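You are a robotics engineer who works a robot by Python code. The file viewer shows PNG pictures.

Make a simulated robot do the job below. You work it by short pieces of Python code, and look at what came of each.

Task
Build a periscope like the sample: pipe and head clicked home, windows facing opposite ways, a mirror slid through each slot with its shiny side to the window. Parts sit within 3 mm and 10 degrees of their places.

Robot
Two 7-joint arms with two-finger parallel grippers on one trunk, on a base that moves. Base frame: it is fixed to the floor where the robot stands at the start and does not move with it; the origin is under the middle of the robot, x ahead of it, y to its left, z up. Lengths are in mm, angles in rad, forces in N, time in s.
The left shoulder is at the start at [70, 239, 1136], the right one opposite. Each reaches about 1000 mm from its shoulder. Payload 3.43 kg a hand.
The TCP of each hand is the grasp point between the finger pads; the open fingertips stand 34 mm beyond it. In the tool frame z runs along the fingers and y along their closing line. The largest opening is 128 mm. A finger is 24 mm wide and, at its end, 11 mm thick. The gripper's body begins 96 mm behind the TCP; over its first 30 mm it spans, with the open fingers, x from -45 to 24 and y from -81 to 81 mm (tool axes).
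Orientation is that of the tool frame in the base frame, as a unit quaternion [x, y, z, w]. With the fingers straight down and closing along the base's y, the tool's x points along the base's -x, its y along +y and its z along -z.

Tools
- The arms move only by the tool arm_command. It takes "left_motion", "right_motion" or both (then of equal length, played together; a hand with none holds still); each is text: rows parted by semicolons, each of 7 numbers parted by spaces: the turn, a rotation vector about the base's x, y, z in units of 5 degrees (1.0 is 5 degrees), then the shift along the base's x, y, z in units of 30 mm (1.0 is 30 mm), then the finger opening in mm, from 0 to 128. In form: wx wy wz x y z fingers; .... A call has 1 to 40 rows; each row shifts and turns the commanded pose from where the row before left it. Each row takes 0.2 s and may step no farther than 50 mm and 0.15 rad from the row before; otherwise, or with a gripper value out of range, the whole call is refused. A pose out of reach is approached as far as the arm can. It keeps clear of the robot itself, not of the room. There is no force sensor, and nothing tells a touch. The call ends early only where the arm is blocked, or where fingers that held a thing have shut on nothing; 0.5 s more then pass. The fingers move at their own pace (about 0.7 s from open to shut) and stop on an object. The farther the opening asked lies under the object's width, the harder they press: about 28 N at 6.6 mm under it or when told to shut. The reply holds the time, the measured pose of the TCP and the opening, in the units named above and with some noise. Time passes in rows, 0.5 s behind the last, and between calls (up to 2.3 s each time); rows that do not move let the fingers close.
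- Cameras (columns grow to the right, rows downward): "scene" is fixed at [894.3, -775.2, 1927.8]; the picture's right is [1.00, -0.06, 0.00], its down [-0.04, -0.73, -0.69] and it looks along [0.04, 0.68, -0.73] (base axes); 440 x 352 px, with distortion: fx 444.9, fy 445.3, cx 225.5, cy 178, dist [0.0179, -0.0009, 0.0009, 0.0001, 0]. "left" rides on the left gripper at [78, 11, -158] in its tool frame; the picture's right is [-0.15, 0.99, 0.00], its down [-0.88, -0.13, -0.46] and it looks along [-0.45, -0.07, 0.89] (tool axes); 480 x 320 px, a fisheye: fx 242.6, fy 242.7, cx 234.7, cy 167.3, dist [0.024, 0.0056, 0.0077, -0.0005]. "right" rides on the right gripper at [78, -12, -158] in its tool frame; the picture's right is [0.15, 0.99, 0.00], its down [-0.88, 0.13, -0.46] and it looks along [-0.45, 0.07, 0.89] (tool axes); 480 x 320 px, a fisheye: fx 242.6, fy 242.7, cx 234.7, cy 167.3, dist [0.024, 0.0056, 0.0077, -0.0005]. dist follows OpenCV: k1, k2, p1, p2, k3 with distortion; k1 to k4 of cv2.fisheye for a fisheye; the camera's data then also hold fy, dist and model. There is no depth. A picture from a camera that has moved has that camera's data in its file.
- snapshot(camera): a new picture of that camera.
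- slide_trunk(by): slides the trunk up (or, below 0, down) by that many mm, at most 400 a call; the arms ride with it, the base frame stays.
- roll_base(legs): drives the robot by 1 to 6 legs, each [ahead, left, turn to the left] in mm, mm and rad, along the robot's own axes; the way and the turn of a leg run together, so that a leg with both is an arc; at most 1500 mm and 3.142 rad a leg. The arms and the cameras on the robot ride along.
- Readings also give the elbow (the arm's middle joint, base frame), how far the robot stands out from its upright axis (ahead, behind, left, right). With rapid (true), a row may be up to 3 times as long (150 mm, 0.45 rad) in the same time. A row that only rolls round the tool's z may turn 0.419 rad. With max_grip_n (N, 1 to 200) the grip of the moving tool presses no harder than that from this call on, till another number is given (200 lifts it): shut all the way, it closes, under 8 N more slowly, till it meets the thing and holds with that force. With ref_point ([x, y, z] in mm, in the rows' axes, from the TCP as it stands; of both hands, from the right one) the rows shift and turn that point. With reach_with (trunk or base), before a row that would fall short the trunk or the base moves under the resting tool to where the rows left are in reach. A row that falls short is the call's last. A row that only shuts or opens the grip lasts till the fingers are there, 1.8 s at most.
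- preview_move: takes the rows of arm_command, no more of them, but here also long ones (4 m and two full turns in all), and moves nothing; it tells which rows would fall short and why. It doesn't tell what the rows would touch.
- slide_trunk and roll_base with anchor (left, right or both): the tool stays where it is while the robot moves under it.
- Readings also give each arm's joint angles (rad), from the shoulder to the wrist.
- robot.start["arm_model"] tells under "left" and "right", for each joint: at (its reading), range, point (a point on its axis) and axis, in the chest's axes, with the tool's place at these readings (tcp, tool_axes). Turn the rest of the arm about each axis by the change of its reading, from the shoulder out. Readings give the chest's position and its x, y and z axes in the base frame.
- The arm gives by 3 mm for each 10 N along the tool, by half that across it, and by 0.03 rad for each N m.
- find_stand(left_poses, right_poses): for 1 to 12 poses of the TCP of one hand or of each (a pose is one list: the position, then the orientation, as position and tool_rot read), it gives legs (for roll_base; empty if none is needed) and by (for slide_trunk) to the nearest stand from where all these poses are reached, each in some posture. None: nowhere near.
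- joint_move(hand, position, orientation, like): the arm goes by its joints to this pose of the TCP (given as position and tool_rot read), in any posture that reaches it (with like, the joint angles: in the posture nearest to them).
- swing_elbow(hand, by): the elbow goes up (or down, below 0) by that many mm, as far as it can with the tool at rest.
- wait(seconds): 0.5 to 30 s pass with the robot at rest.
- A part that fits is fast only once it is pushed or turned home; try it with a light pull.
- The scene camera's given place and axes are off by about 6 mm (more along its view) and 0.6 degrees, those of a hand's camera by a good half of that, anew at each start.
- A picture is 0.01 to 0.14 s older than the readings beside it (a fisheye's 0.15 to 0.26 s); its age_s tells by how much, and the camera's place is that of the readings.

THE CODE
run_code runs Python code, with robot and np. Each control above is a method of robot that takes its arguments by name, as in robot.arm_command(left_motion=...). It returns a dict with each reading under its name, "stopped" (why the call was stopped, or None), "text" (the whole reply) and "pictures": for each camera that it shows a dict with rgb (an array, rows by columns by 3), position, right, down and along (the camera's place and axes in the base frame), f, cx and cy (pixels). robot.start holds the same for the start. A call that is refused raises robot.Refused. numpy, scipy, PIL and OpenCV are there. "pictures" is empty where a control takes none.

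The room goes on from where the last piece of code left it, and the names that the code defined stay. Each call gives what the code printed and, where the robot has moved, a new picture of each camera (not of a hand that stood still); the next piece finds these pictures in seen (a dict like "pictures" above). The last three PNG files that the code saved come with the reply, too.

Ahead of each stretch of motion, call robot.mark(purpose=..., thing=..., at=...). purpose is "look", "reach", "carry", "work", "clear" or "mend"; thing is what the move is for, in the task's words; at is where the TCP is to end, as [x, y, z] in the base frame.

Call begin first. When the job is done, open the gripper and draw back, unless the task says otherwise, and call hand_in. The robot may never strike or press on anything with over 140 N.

Request:
begin()

```text
The code runs in /workdir/runs/start0.
time_s: 0.0
left_position: [558.7, 319.4, 1026.3]
left_tool_rot: [0.0, 1.0, -0.001, -0.001]
left_finger_gap: 127.9
left_joint angles: [1.482, 0.901, -1.079, 1.887, -1.492, 1.986, -2.152]
left_elbow: [356.2, 555.0, 1125.1]
right_position: [518.4, -69.5, 1098.8]
right_tool_rot: [0.0, 1.0, -0.002, 0.0]
right_finger_gap: 127.9
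right_joint angles: [1.901, 0.445, -1.44, 1.861, -1.206, 1.738, -1.676]
right_elbow: [446.4, -391.4, 1271.7]
trunk travel left (down, up): [-616.0, 324.0]
robot x, y, heading: [-1.4, 2.2, 0.001]
stands out: [616.0, 299.0, 642.0, 461.0]
chest position: [5.0, 0.4, 1136.1]
chest axes: [[1.0, 0.0, -0.0042], [0.0, 1.0, -0.0009], [0.0042, 0.0009, 1.0]]
at 0 s; pictures: scene, right, left
```

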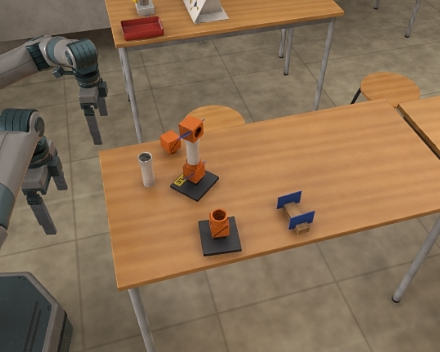

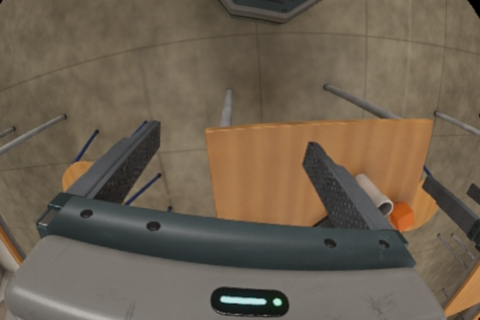

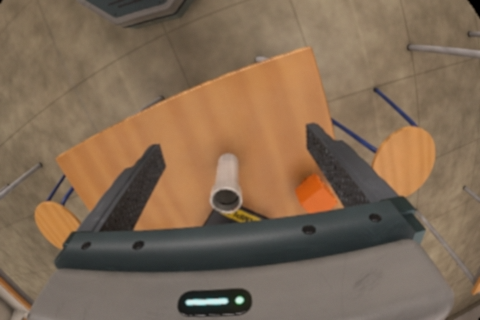

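```python
import cv2, numpy as np
from PIL import Image
print(robot.start.keys())
for k,v in robot.start.items():
    if k!='pictures': print(k, v)
for k,p in robot.start['pictures'].items():
    print(k,{a:(b if a!='rgb' else b.shape) for a,b in p.items()})
def crop(p,box,s,name):
    im=p['rgb'] if isinstance(p,dict) else p
    x0,y0,x1,y1=box
    c=cv2.resize(im[y0:y1,x0:x1],None,fx=s,fy=s,interpolation=cv2.INTER_CUBIC)
    Image.fromarray(c).save(name)
S=robot.start['pictures']['scene']
crop(S,(125,100,245,220),8,'a.png')
crop(S,(185,175,335,275),7,'b.png')
```

```text
dict_keys(['stopped', 'text', 'time_s', 'left_position', 'left_tool_rot', 'left_finger_gap', 'left_joint angles', 'left_elbow', 'right_position', 'right_tool_rot', 'right_finger_gap', 'right_joint angles', 'right_elbow', 'trunk travel left (down, up)', 'robot x, y, heading', 'stands out', 'chest position', 'chest axes', 'pictures', 'arm_model'])
stopped None
text time_s: 0.0
left_position: [558.7, 319.4, 1026.3]
left_tool_rot: [0.0, 1.0, -0.001, -0.001]
left_finger_gap: 127.9
left_joint angles: [1.482, 0.901, -1.079, 1.887, -1.492, 1.986, -2.152]
left_elbow: [356.2, 555.0, 1125.1]
right_position: [518.4, -69.5, 1098.8]
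right_tool_rot: [0.0, 1.0, -0.002, 0.0]
right_finger_gap: 127.9
right_joint angles: [1.901, 0.445, -1.44, 1.861, -1.206, 1.738, -1.676]
right_elbow: [446.4, -391.4, 1271.7]
trunk travel left (down, up): [-616.0, 324.0]
robot x, y, heading: [-1.4, 2.2, 0.001]
stands out: [616.0, 299.0, 642.0, 461.0]
chest position: [5.0, 0.4, 1136.1]
chest axes: [[1.0, 0.0, -0.0042], [0.0, 1.0, -0.0009], [0.0042, 0.0009, 1.0]]
time_s 0.0
left_position [558.7, 319.4, 1026.3]
left_tool_rot [0.0, 1.0, -0.001, -0.001]
left_finger_gap 127.9
left_joint angles [1.482, 0.901, -1.079, 1.887, -1.492, 1.986, -2.152]
left_elbow [356.2, 555.0, 1125.1]
right_position [518.4, -69.5, 1098.8]
right_tool_rot [0.0, 1.0, -0.002, 0.0]
right_finger_gap 127.9
right_joint angles [1.901, 0.445, -1.44, 1.861, -1.206, 1.738, -1.676]
right_elbow [446.4, -391.4, 1271.7]
trunk travel left (down, up) [-616.0, 324.0]
robot x, y, heading [-1.4, 2.2, 0.001]
stands out [616.0, 299.0, 642.0, 461.0]
chest position [5.0, 0.4, 1136.1]
chest axes [[1.0, 0.0, -0.0042], [0.0, 1.0, -0.0009], [0.0042, 0.0009, 1.0]]
arm_model {'left': {'at': [1.48144, 0.89972, -1.07931, 1.88688, -1.49226, 1.98653, -2.15182], 'range': [[-1.15192, 2.96706], [-0.40143, 2.56563], [-2.56563, 2.56563], [0.03491, 2.51327], [-2.86234, 2.86234], [-2.00713, 2.00713], [-3.00197, 3.00197]], 'point': [[65.2, 162.3, 0.8], [65.2, 238.4, 0.9], [144.9, 339.1, -5.8], [354.4, 556.0, -8.1], [434.8, 492.4, 38.3], [549.1, 317.3, 131.4], [549.5, 317.4, 76.4]], 'axis': [[0.0, -1.0, -0.0009], [0.085, -0.0009, 0.9964], [-0.6195, -0.7833, 0.0521], [0.2933, -0.2926, -0.9101], [-0.4995, 0.7649, -0.4068], [0.8357, 0.5492, 0.0065], [-0.0072, -0.0009, 1.0]], 'slides': [False, False, False, False, False, False, False], 'tcp': [550.8, 317.5, -104.6], 'tool_axes': [[-1.0, -0.0004, -0.0072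], [-0.0004, 1.0, 0.0009], [0.0072, 0.0009, -1.0]]}, 'right': {'at': [1.90014, 0.44454, -1.43955, 1.86017, -1.20602, 1.73887, -1.67517], 'range': [[-1.15192, 2.96706], [-0.40143, 2.56563], [-2.56563, 2.56563], [0.03491, 2.51327], [-2.86234, 2.86234], [-2.00713, 2.00713], [-3.00197, 3.00197]], 'point': [[65.2, -164.3, 0.5], [65.2, -240.5, 0.4], [174.9, -295.8, 38.3], [442.5, -395.6, 135.5], [483.4, -295.2, 165.3], [506.7, -70.8, 204.0], [507.1, -70.7, 149.0]], 'axis': [[0.0, -1.0, -0.0009], [0.3273, 0.0009, -0.9449], [0.8531, -0.4303, 0.2951], [-0.3777, -0.119, 0.9183], [0.1016, 0.9804, 0.1688], [-0.9945, 0.1043, -0.0071], [0.0072, 0.0008, -1.0]], 'slides': [False, False, False, False, False, False, False], 'tcp': [508.4, -70.6, -32.0], 'tool_axes': [[-1.0, 0.0001, -0.0072], [0.0001, 1.0, 0.0008], [0.0072, 0.0008, -1.0]]}}
scene {'position': array([ 894.3, -775.2, 1927.8]), 'right': array([ 0.9982, -0.0603,  0.    ]), 'down': array([-0.0439, -0.7267, -0.6855]), 'along': array([ 0.0413,  0.6843, -0.7281]), 'f': 444.9, 'cx': 225.5, 'cy': 178.0, 'fy': 445.3, 'dist': array([ 0.0179, -0.0009,  0.0009,  0.0001,  0.    ]), 'model': 'radial', 'age_s': 0.08, 'rgb': (352, 440, 3)}
right {'position': array([ 440.9,  -78.7, 1256.8]), 'right': array([-0.1464,  0.9892, -0.0017]), 'down': array([0.8812, 0.1312, 0.4543]), 'along': array([ 0.4496,  0.065 , -0.8909]), 'f': 242.6, 'cx': 234.7, 'cy': 167.3, 'fy': 242.7, 'dist': array([ 0.024 ,  0.0056,  0.0077, -0.0005]), 'model': 'fisheye', 'age_s': 0.2, 'rgb': (320, 480, 3)}
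left {'position': array([ 481.7,  330.9, 1185.2]), 'right': array([ 1.448e-01,  9.895e-01, -7.000e-04]), 'down': array([ 0.8811, -0.1287,  0.455 ]), 'along': array([ 0.4501, -0.0665, -0.8905]), 'f': 242.6, 'cx': 234.7, 'cy': 167.3, 'fy': 242.7, 'dist': array([ 0.024 ,  0.0056,  0.0077, -0.0005]), 'model': 'fisheye', 'age_s': 0.237, 'rgb': (320, 480, 3)}
at 0 s; pictures: a.png, b.png
```

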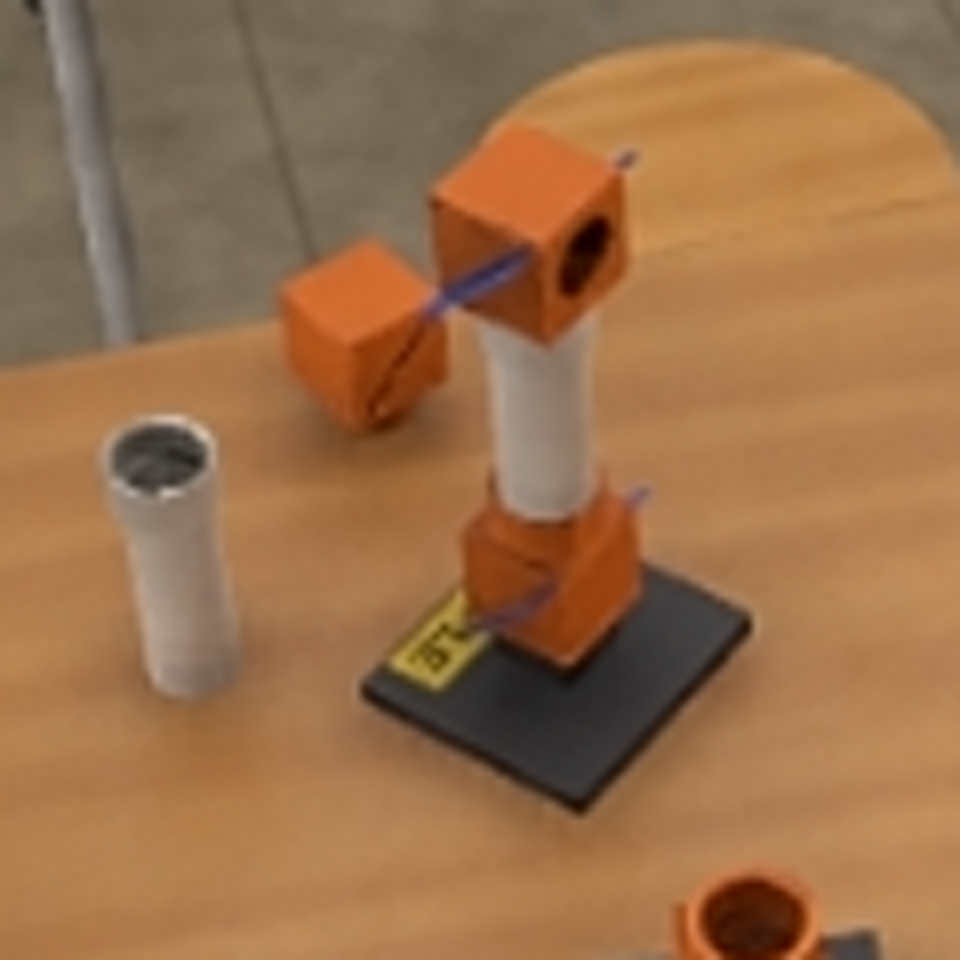

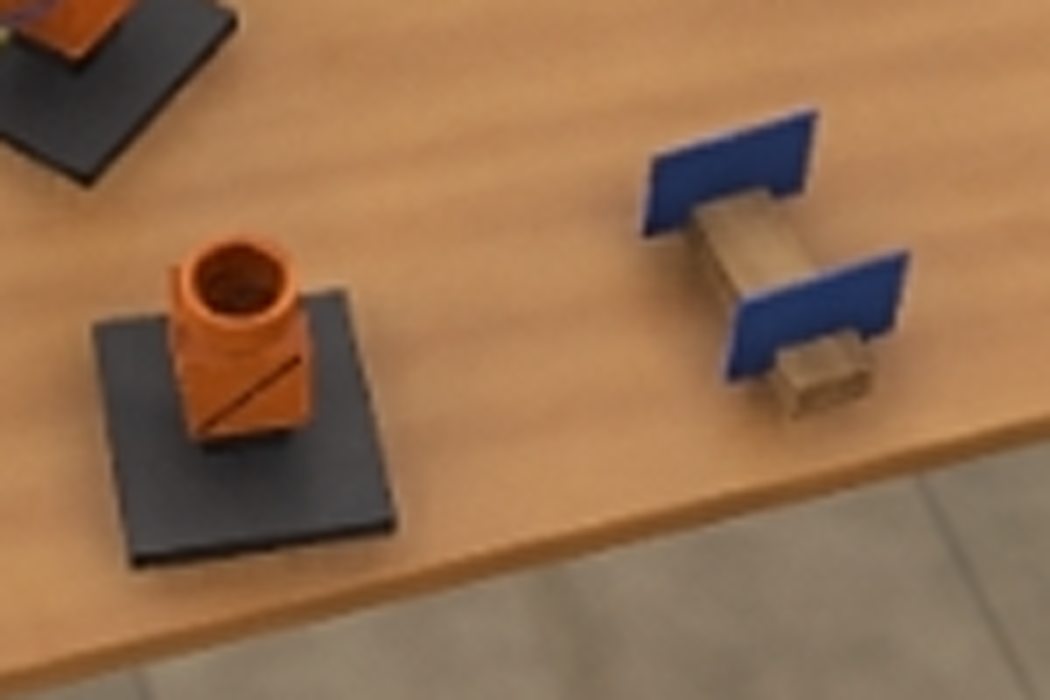

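```python
from scipy.spatial.transform import Rotation as Rot
from scipy.optimize import least_squares
def snap(cam,n=1):
    ims=[];ps=[]
    for i in range(n):
        r=robot.snapshot(camera=cam); p=r['pictures'][cam]; ims.append(p['rgb'].astype(np.float32)); ps.append(p)
    p=dict(ps[-1]); p['rgbf']=np.mean(ims,0); p['rgb']=np.clip(p['rgbf']+.5,0,255).astype(np.uint8)
    for k in ['position','right','down','along']:
        p[k]=np.mean([q[k] for q in ps],0)
    p['reply']={k:v for k,v in r.items() if k!='pictures'}
    return p
def camR(p):
    R=np.stack([p['right'],p['down'],p['along']],1)
    u,s,vt=np.linalg.svd(R); return u@vt
def Kof(p): return np.array([[p['f'],0,p['cx']],[0,p['fy'],p['cy']],[0,0,1.]])
def proj(p,X):
    X=np.atleast_2d(np.array(X,float)); c=(X-p['position'])@camR(p)
    if p['model']=='fisheye':
        r=np.hypot(c[:,0],c[:,1]); th=np.arctan2(r,c[:,2]); k=p['dist']
        td=th*(1+k[0]*th**2+k[1]*th**4+k[2]*th**6+k[3]*th**8)
        s=td/np.maximum(r,1e-9)
        return np.stack([p['f']*c[:,0]*s+p['cx'],p['fy']*c[:,1]*s+p['cy']],1)
    uv,_=cv2.projectPoints(c,np.zeros(3),np.zeros(3),Kof(p),np.array(p['dist'],float)); return uv[:,0]
def ray(p,uv):
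    uv=np.atleast_2d(np.array(uv,float))
    if p['model']=='fisheye':
        x=(uv[:,0]-p['cx'])/p['f']; y=(uv[:,1]-p['cy'])/p['fy']; td=np.hypot(x,y); th=td.copy(); k=p['dist']
        for i in range(20):
            f=th*(1+k[0]*th**2+k[1]*th**4+k[2]*th**6+k[3]*th**8)-td
            df=1+3*k[0]*th**2+5*k[1]*th**4+7*k[2]*th**6+9*k[3]*th**8
            th-=f/df
        s=np.sin(th)/np.maximum(td,1e-9); d=np.stack([x*s,y*s,np.cos(th)],1)
    else:
        n=cv2.undistortPoints(uv[:,None],Kof(p),np.array(p['dist'],float))[:,0]
        d=np.c_[n,np.ones(len(n))]; d/=np.linalg.norm(d,axis=1)[:,None]
    return d@camR(p).T
def atz(p,uv,z):
    d=ray(p,uv); t=(z-p['position'][2])/d[:,2]; return p['position']+d*t[:,None]
def tri(*obs):
    A=np.zeros((3,3));b=np.zeros(3);L=[]
    for p,uv in obs:
        d=ray(p,uv)[0]; M=np.eye(3)-np.outer(d,d); A+=M; b+=M@p['position']; L.append((M,p['position']))
    X=np.linalg.solve(A,b); return X,[float(np.linalg.norm(M@(X-o))) for M,o in L]
def view(p,box,s,name,pts=None,lines=None,grid=10,gamma=1.0):
    im=p['rgbf'] if 'rgbf' in p else p['rgb'].astype(np.float32)
    x0,y0,x1,y1=box
    c=cv2.resize(im[y0:y1,x0:x1],None,fx=s,fy=s,interpolation=cv2.INTER_CUBIC)
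    c=(255*(np.clip(c,0,255)/255)**gamma).astype(np.uint8).copy()
    T=lambda u,v:(int(round((u-x0+.5)*s-.5)),int(round((v-y0+.5)*s-.5)))
    if grid:
        for u in range((x0//grid+1)*grid,x1,grid):
            a=T(u,y0)[0]; cv2.line(c,(a,0),(a,8),(255,255,255),1); cv2.putText(c,str(u),(a-12,20),0,.4,(255,255,255),1)
            for v in range((y0//grid+1)*grid,y1,grid): cv2.circle(c,T(u,v),1,(0,255,255),-1)
        for v in range((y0//grid+1)*grid,y1,grid):
            a=T(x0,v)[1]; cv2.line(c,(0,a),(8,a),(255,255,255),1); cv2.putText(c,str(v),(10,a+4),0,.4,(255,255,255),1)
    if pts is not None:
        for u,v in pts: cv2.drawMarker(c,T(u,v),(0,255,0),cv2.MARKER_CROSS,8,1)
    if lines is not None:
        for L in lines:
            q=proj(p,L)
            for a,b in zip(q[:-1],q[1:]):
                if np.all(np.abs(np.r_[a,b])<3000): cv2.line(c,T(*a),T(*b),(0,255,0),1,cv2.LINE_AA)
    Image.fromarray(c).save(name)
np.set_printoptions(precision=2,suppress=True,linewidth=150)
S0=snap('scene',12); L0=snap('left',8); R0=snap('right',8)
print(S0['reply']['text'])
view(S0,(125,105,235,210),9,'a.png')
view(S0,(190,180,325,265),8,'b.png')
view(L0,(180,130,360,240),6,'c.png')
```

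```text
taken
at 0 s; pictures: a.png, b.png, c.png
```

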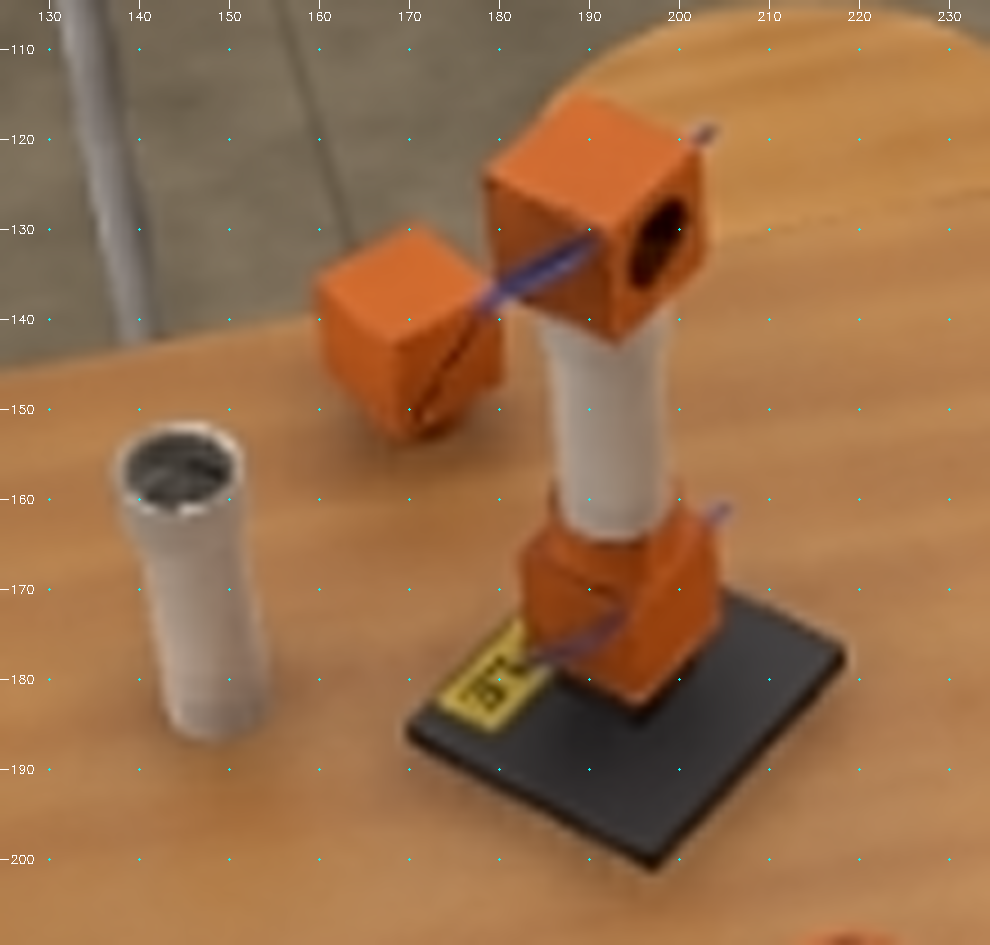

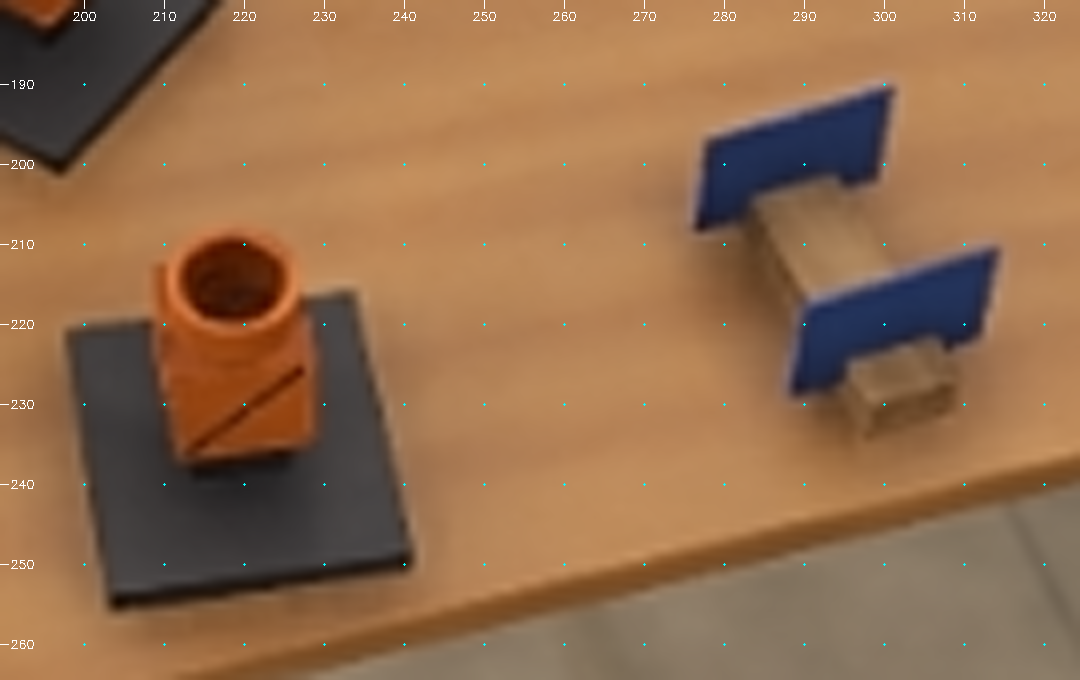

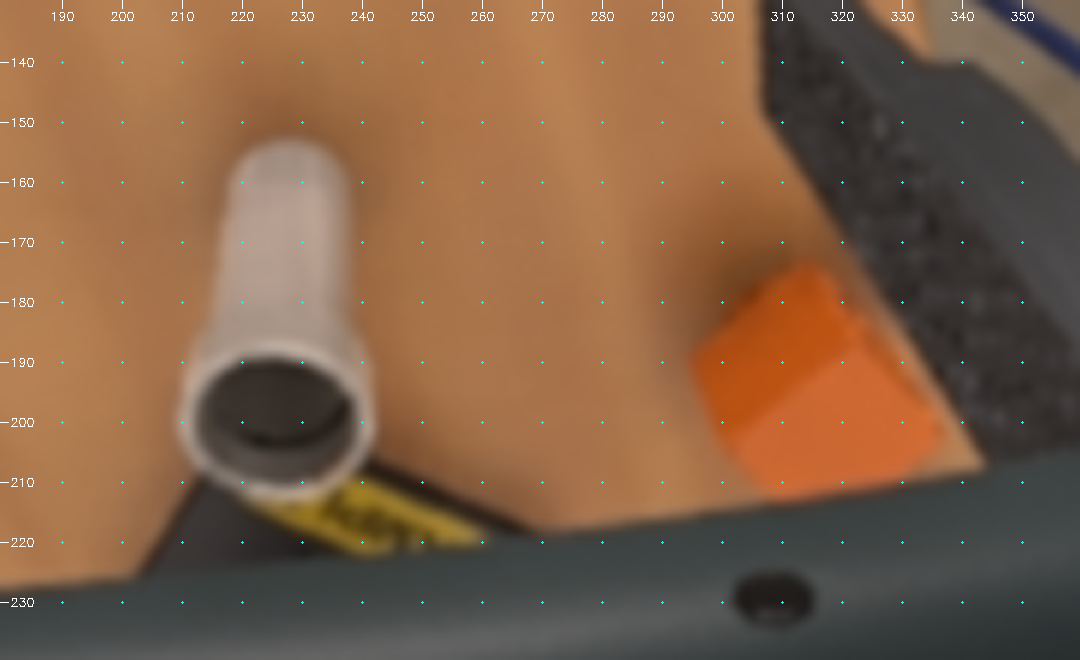

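```python
view(S0,(0,20,260,310),4,'a.png',grid=20)
view(L0,(30,20,390,250),3,'b.png',grid=20)
view(R0,(190,100,450,250),4,'c.png',grid=10)
```

```text
at 0 s; pictures: a.png, b.png, c.png
```

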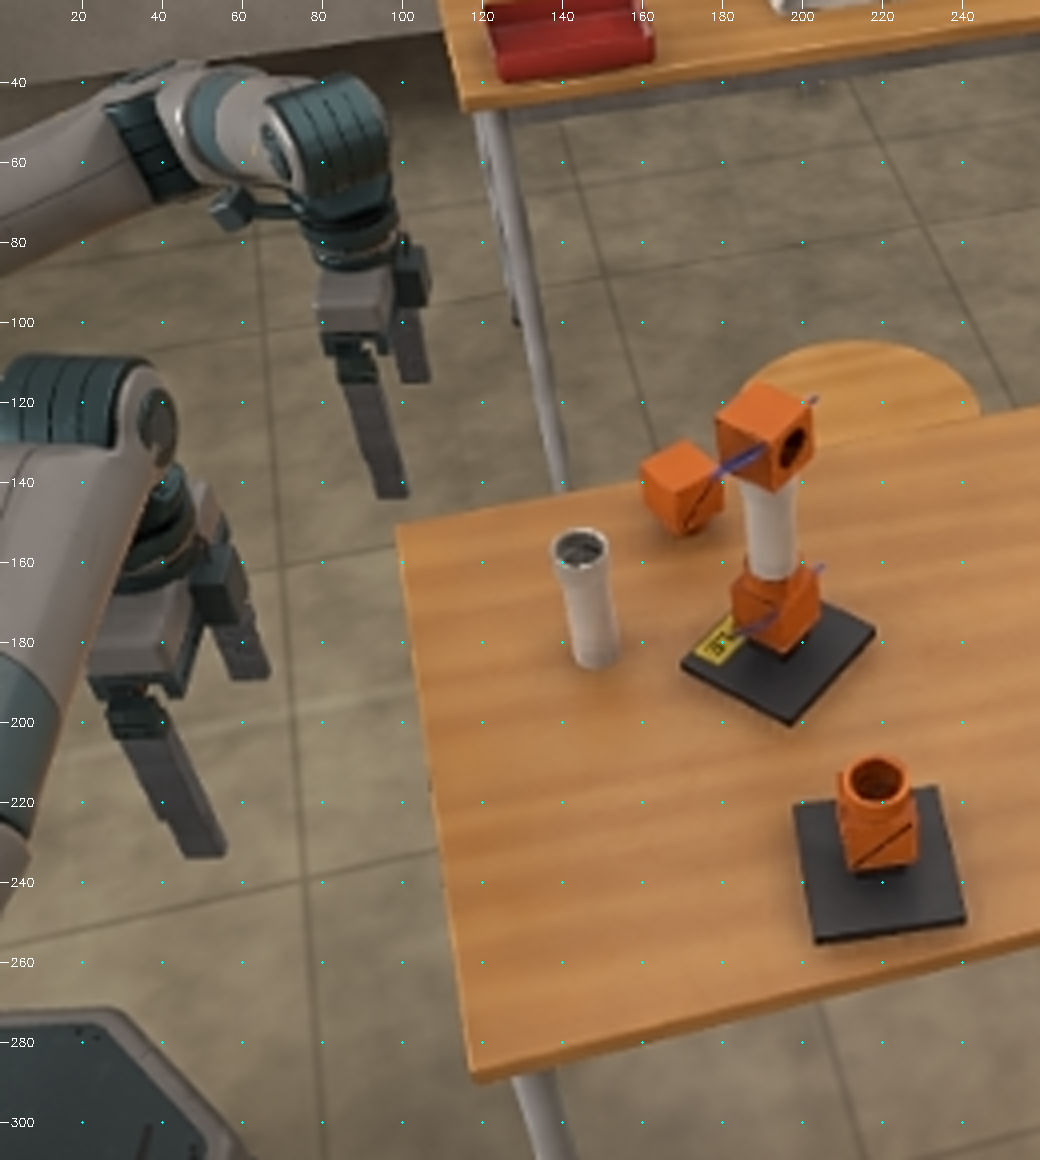

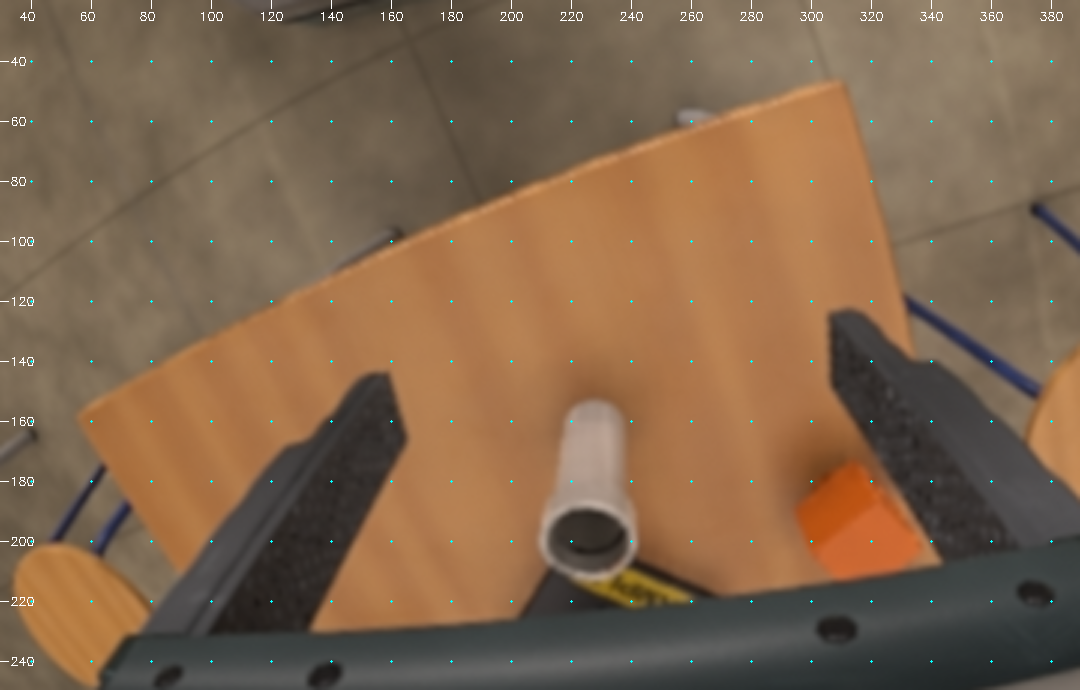

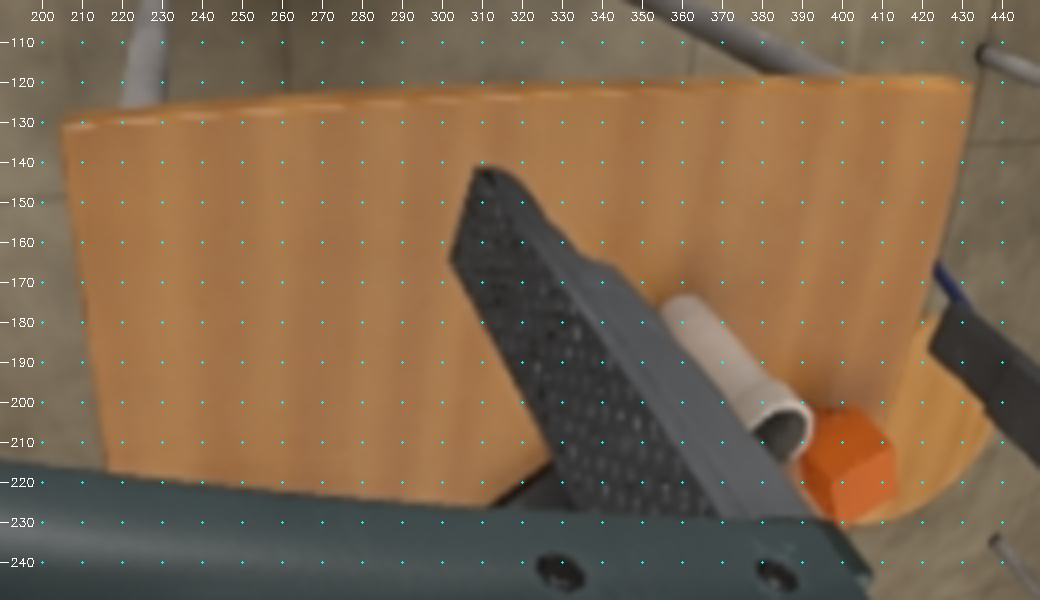

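```python
print('corner L',tri((S0,(98.3,151)),(L0,(311,47.5)),(R0,(433,121.5))))
print('corner R',tri((S0,(117,287)),(L0,(55.5,159)),(R0,(205,131.5))))
print('pipe top',tri((S0,(144.4,156.6)),(L0,(225.7,199.8)),(R0,(384,207.5))))
print('head corner',tri((S0,(159.4,135.5)),(L0,(321.5,187.5)),(R0,(412.5,213))))
print('head corner2',tri((S0,(168.7,142.2)),(L0,(301.5,204)),(R0,(398.5,220))))
# fingertips
for nm,P in [('l',robot.start['left_position']),('r',robot.start['right_position'])]:
    P=np.array(P)
    print(nm,proj(S0,[P+[0,-75,-34],P+[0,64,-34]]))
zt=750
for z in (730,750):
  print(z)
  print('plate',atz(S0,[(197.7,220.5),(233.8,215.8),(241,248.3),(203,253.8)],z+10))
  print('sample plate',atz(S0,[(169.7,185.5),(197,199.5),(218.5,177)],z+10))
  print('rack',atz(S0,[(297.5,234),(309,230.5)],z))
  print('mir',atz(S0,[(277.7,197),(301.3,190.3),(290,217.3),(314.6,210.2)],z+60))
```

```text
corner L (array([486.61, 462.17, 767.93]), [15.6681376820466, 2.2200051858998675, 13.893724691485051])
corner R (array([ 615.45, -108.33,  767.16]), [9.202542038186188, 4.275768630179166, 10.130110712030653])
pipe top (array([683.44, 292.32, 892.05]), [15.580780333553685, 4.751825686774186, 11.680482183128314])
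head corner (array([723.37, 455.43, 838.53]), [15.5133468952051, 6.321611626048915, 9.570801811416418])
head corner2 (array([755.47, 421.01, 834.23]), [16.6480673424021, 7.19071516311811, 10.084214917394673])
l [[ 96.1  150.28]
 [101.98 121.24]]
r [[ 48.89 242.14]
 [ 60.48 197.15]]
730
plate [[856.55 151.02 740.  ]
 [979.22 163.71 740.  ]
 [992.51  31.   740.  ]
 [870.97  17.59 740.  ]]
sample plate [[758.46 316.26 740.  ]
 [855.7  243.92 740.  ]
 [936.33 347.75 740.  ]]
rack [[1184.39   82.89  730.  ]
 [1224.98   94.78  730.  ]]
mir [[1129.46  195.72  790.  ]
 [1214.28  220.94  790.  ]
 [1157.    107.14  790.  ]
 [1242.35  131.67  790.  ]]
750
plate [[857.18 135.42 760.  ]
 [977.79 147.9  760.  ]
 [990.86  17.43 760.  ]
 [871.36   4.24 760.  ]]
sample plate [[760.75 297.89 760.  ]
 [856.35 226.76 760.  ]
 [935.63 328.84 760.  ]]
rack [[1179.55   68.56  750.  ]
 [1219.46   80.26  750.  ]]
mir [[1125.33  178.65  810.  ]
 [1208.65  203.43  810.  ]
 [1152.39   91.63  810.  ]
 [1236.23  115.73  810.  ]]
at 0 s; pictures: none, as the robot has not moved
```

```python
view(S0,(80,100,120,155),16,'a.png',grid=5)
view(S0,(35,175,80,240),14,'b.png',grid=5)
view(S0,(105,270,135,300),16,'c.png',grid=5)
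```

```text
at 0 s; pictures: a.png, b.png, c.png
```

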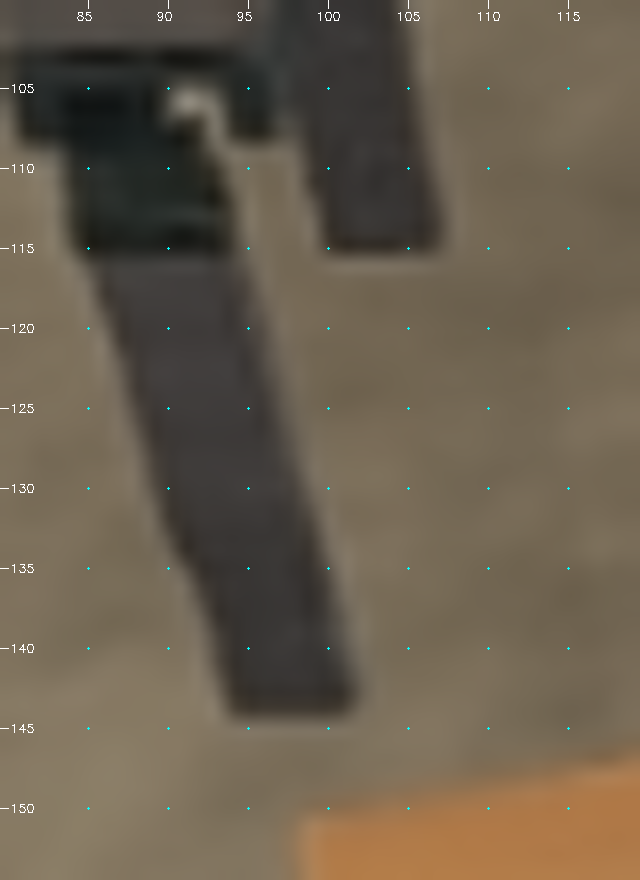

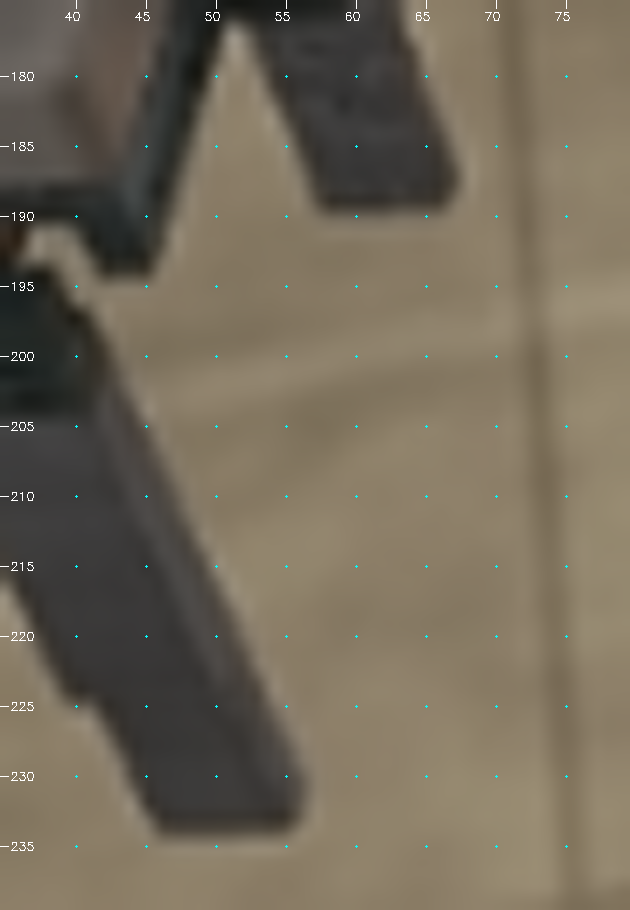

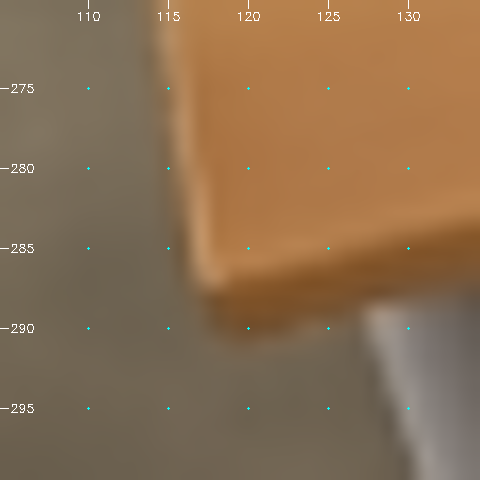

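```python
def toolpts(P,q,pts): return np.array(P)+Rot.from_quat(q).apply(pts)
def fingers(P,q,g):
    L=[]
    for s in (-1,1):
        y=s*g/2
        L.append(toolpts(P,q,[[12,y,0],[12,y,34],[-12,y,34],[-12,y,0]]))
        L.append(toolpts(P,q,[[12,y,34],[12,y+s*11,34],[12,y+s*11,20]]))
    return L
st=robot.start
view(L0,(120,110,350,200),5,'a.png',lines=fingers(st['left_position'],st['left_tool_rot'],128))
view(R0,(120,110,350,200),5,'b.png',lines=fingers(st['right_position'],st['right_tool_rot'],128))
for i in range(4):
    r=robot.snapshot(camera='left'); print(r.keys(), r['pictures']['left']['position'], r['pictures']['left']['along']*100)
```

```text
dict_keys(['stopped', 'text', 'taken', 'pictures']) [ 481.7  330.9 1185.2] [ 45.01  -6.65 -89.05]
dict_keys(['stopped', 'text', 'taken', 'pictures']) [ 481.7  330.9 1185.2] [ 45.01  -6.65 -89.05]
dict_keys(['stopped', 'text', 'taken', 'pictures']) [ 481.7  330.9 1185.2] [ 45.01  -6.65 -89.05]
dict_keys(['stopped', 'text', 'taken', 'pictures']) [ 481.7  330.9 1185.2] [ 45.01  -6.65 -89.05]
at 0 s; pictures: a.png, b.png
```

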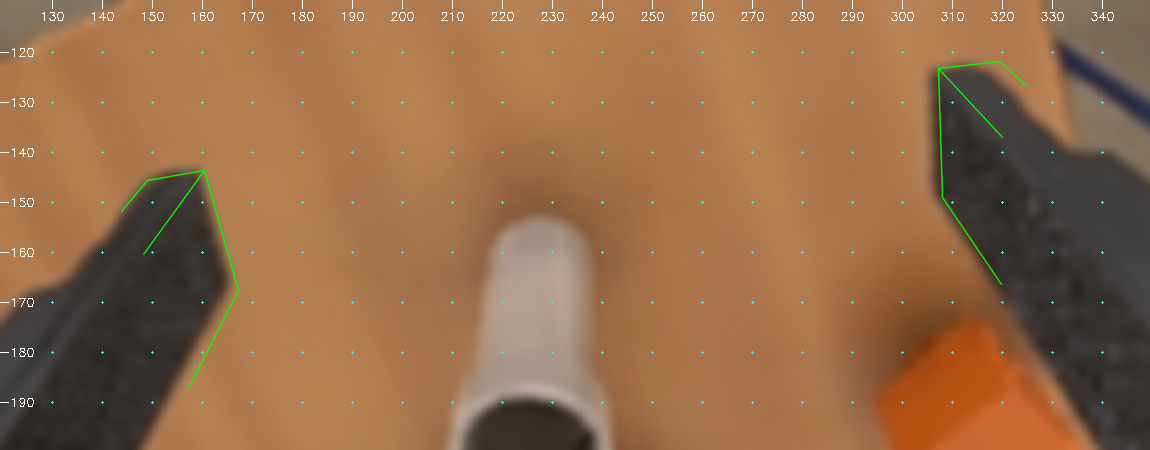

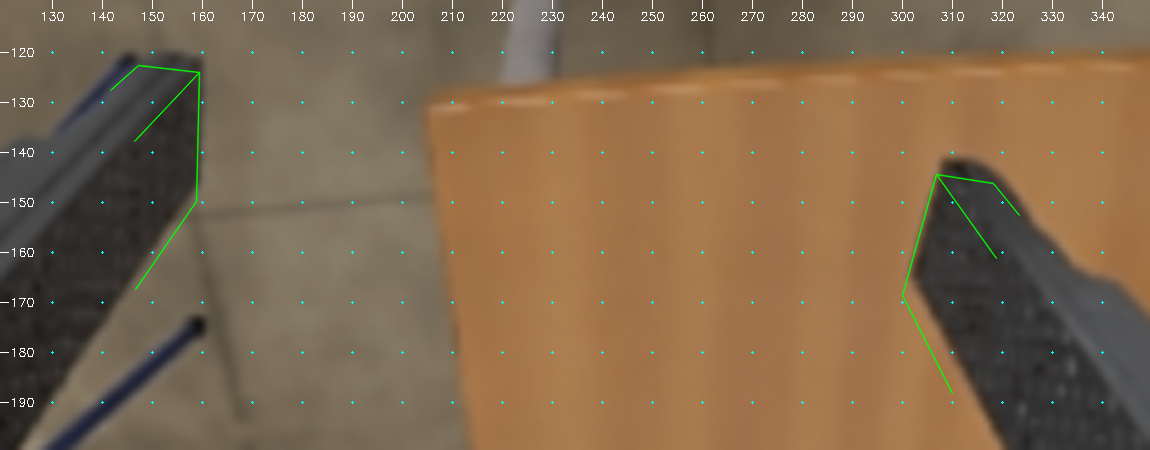

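```python
S0['cam']='scene';L0['cam']='left';R0['cam']='right'
CAL={'scene':np.zeros(6),'left':np.zeros(6),'right':np.zeros(6)}
def cor(p,cal=None):
    c=(cal or CAL)[p['cam']]; q=dict(p); R=camR(p)
    q['position']=p['position']+R@c[:3]; R2=R@Rot.from_rotvec(np.radians(c[3:])).as_matrix()
    q['right'],q['down'],q['along']=R2.T; return q
PL,qL=st['left_position'],st['left_tool_rot']; PR,qR=st['right_position'],st['right_tool_rot']
KNOWN=[] # (pic, X, uv, sigma)
for X,uv in zip(toolpts(PL,qL,[[0,-74,34],[0,64,34]]),[(97.6,144.2),(103.3,115.3)]): KNOWN.append((S0,X,uv,.5))
for X,uv in zip(toolpts(PR,qR,[[0,-74,34],[0,64,34]]),[(50.8,234.2),(62.1,189.7)]): KNOWN.append((S0,X,uv,.5))
FT=[[12,-64,34],[-12,-64,34],[12,64,34],[-12,64,34]]
for X,uv in zip(toolpts(PL,qL,FT),[(159,143.3),(165.3,166),(305.6,123.8),(306.6,148.5)]): KNOWN.append((L0,X,uv,.7))
for X,uv in zip(toolpts(PR,qR,FT),[(160,121.3),(159.7,146),(308,141),(301.7,164.3)]): KNOWN.append((R0,X,uv,.7))
TR={'cL':[(S0,(98.2,150.7)),(L0,(311,47.5)),(R0,(433,121.5))],
'cR':[(S0,(116.7,287.3)),(L0,(55.5,159)),(R0,(205,131.3))],
'pipe':[(S0,(144.4,156.6)),(L0,(225.7,199.8)),(R0,(384,207.5))],
'h1':[(S0,(159.4,135.5)),(L0,(321.5,187.5)),(R0,(412.5,213))],
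'h2':[(S0,(168.7,142.2)),(L0,(301.5,204)),(R0,(398.5,220))]}
def BA():
    names=list(TR); X0=[tri(*[(cor(p),uv) for p,uv in TR[n]])[0] for n in names]
    def unpack(x): return {'scene':x[:6],'left':x[6:12],'right':x[12:18]},x[18:].reshape(-1,3)
    def res(x):
        cal,X=unpack(x); r=[cal['scene']/[4,4,7,.5,.5,.5],cal['left']/[2,2,3,.3,.3,.3],cal['right']/[2,2,3,.3,.3,.3]]
        for p,Xk,uv,s in KNOWN: r.append((proj(cor(p,cal),Xk)[0]-uv)/s)
        for n,Xn in zip(names,X):
            for p,uv in TR[n]: r.append((proj(cor(p,cal),Xn)[0]-uv)/(.4 if p['cam']=='scene' else .7))
        return np.concatenate(r)
    s=least_squares(res,np.r_[CAL['scene'],CAL['left'],CAL['right'],np.ravel(X0)])
    cal,X=unpack(s.x); CAL.update(cal); sd=np.sqrt(np.diag(np.linalg.inv(s.jac.T@s.jac)))
    print(cal, 'cost',2*s.cost,len(s.fun)-len(s.x))
    for i,n in enumerate(names): print(n,X[i],sd[18+3*i:21+3*i])
    return dict(zip(names,X))
PT=BA()
Sc=cor(S0)
z=(PT['cL'][2]+PT['cR'][2])/2
print('plate',atz(Sc,[(197.7,220.5),(233.8,215.8),(241,248.3),(203,253.8)],z+10))
print('sample plate',atz(Sc,[(169.7,185.5),(197,199.5),(218.5,177)],z+10))
print('rack',atz(Sc,[(297.5,234),(309,230.5)],z))
print('mir',atz(Sc,[(277.7,197),(301.3,190.3),(290,217.3),(314.6,210.2)],z+60))
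print('edge',atz(Sc,[(439,211),(393,107)],z))
```

```text
{'scene': array([-2.96,  2.3 , -6.56, -0.61,  0.06, -0.48]), 'left': array([ 1.62,  0.3 , -0.84, -0.03, -0.04, -0.26]), 'right': array([-2.23,  2.76,  0.3 , -0.06,  0.32,  0.21])} cost 37.36981113944776 39
cL [485.68 463.39 756.65] [1.28 2.35 3.48]
cR [ 618.08 -117.22  756.16] [1.38 1.35 2.4 ]
pipe [685.29 289.05 886.09] [1.17 1.1  1.69]
h1 [723.43 453.14 832.87] [1.57 1.9  2.48]
h2 [756.54 418.25 828.72] [1.61 1.76 2.37]
plate [[856.32 106.19 766.4 ]
 [975.53 119.59 766.4 ]
 [989.27  -8.39 766.4 ]
 [871.   -22.44 766.4 ]]
sample plate [[760.4  264.21 766.4 ]
 [855.06 195.65 766.4 ]
 [932.81 296.29 766.4 ]]
rack [[1176.09   43.58  756.4 ]
 [1215.6    55.45  756.4 ]]
mir [[1121.01  151.3   816.4 ]
 [1203.36  176.43  816.4 ]
 [1148.48   66.21  816.4 ]
 [1231.44   90.69  816.4 ]]
edge [[1666.54  114.19  756.4 ]
 [1685.18  671.    756.4 ]]
at 0 s; pictures: none, as the robot has not moved
```

```python
view(S0,(0,0,440,352),3,'a.png',grid=20)
view(R0,(0,0,480,240),3,'b.png',grid=20,gamma=.8)
view(L0,(0,0,480,260),3,'c.png',grid=20,gamma=.8)
```

```text
at 0 s; pictures: a.png, b.png, c.png
```

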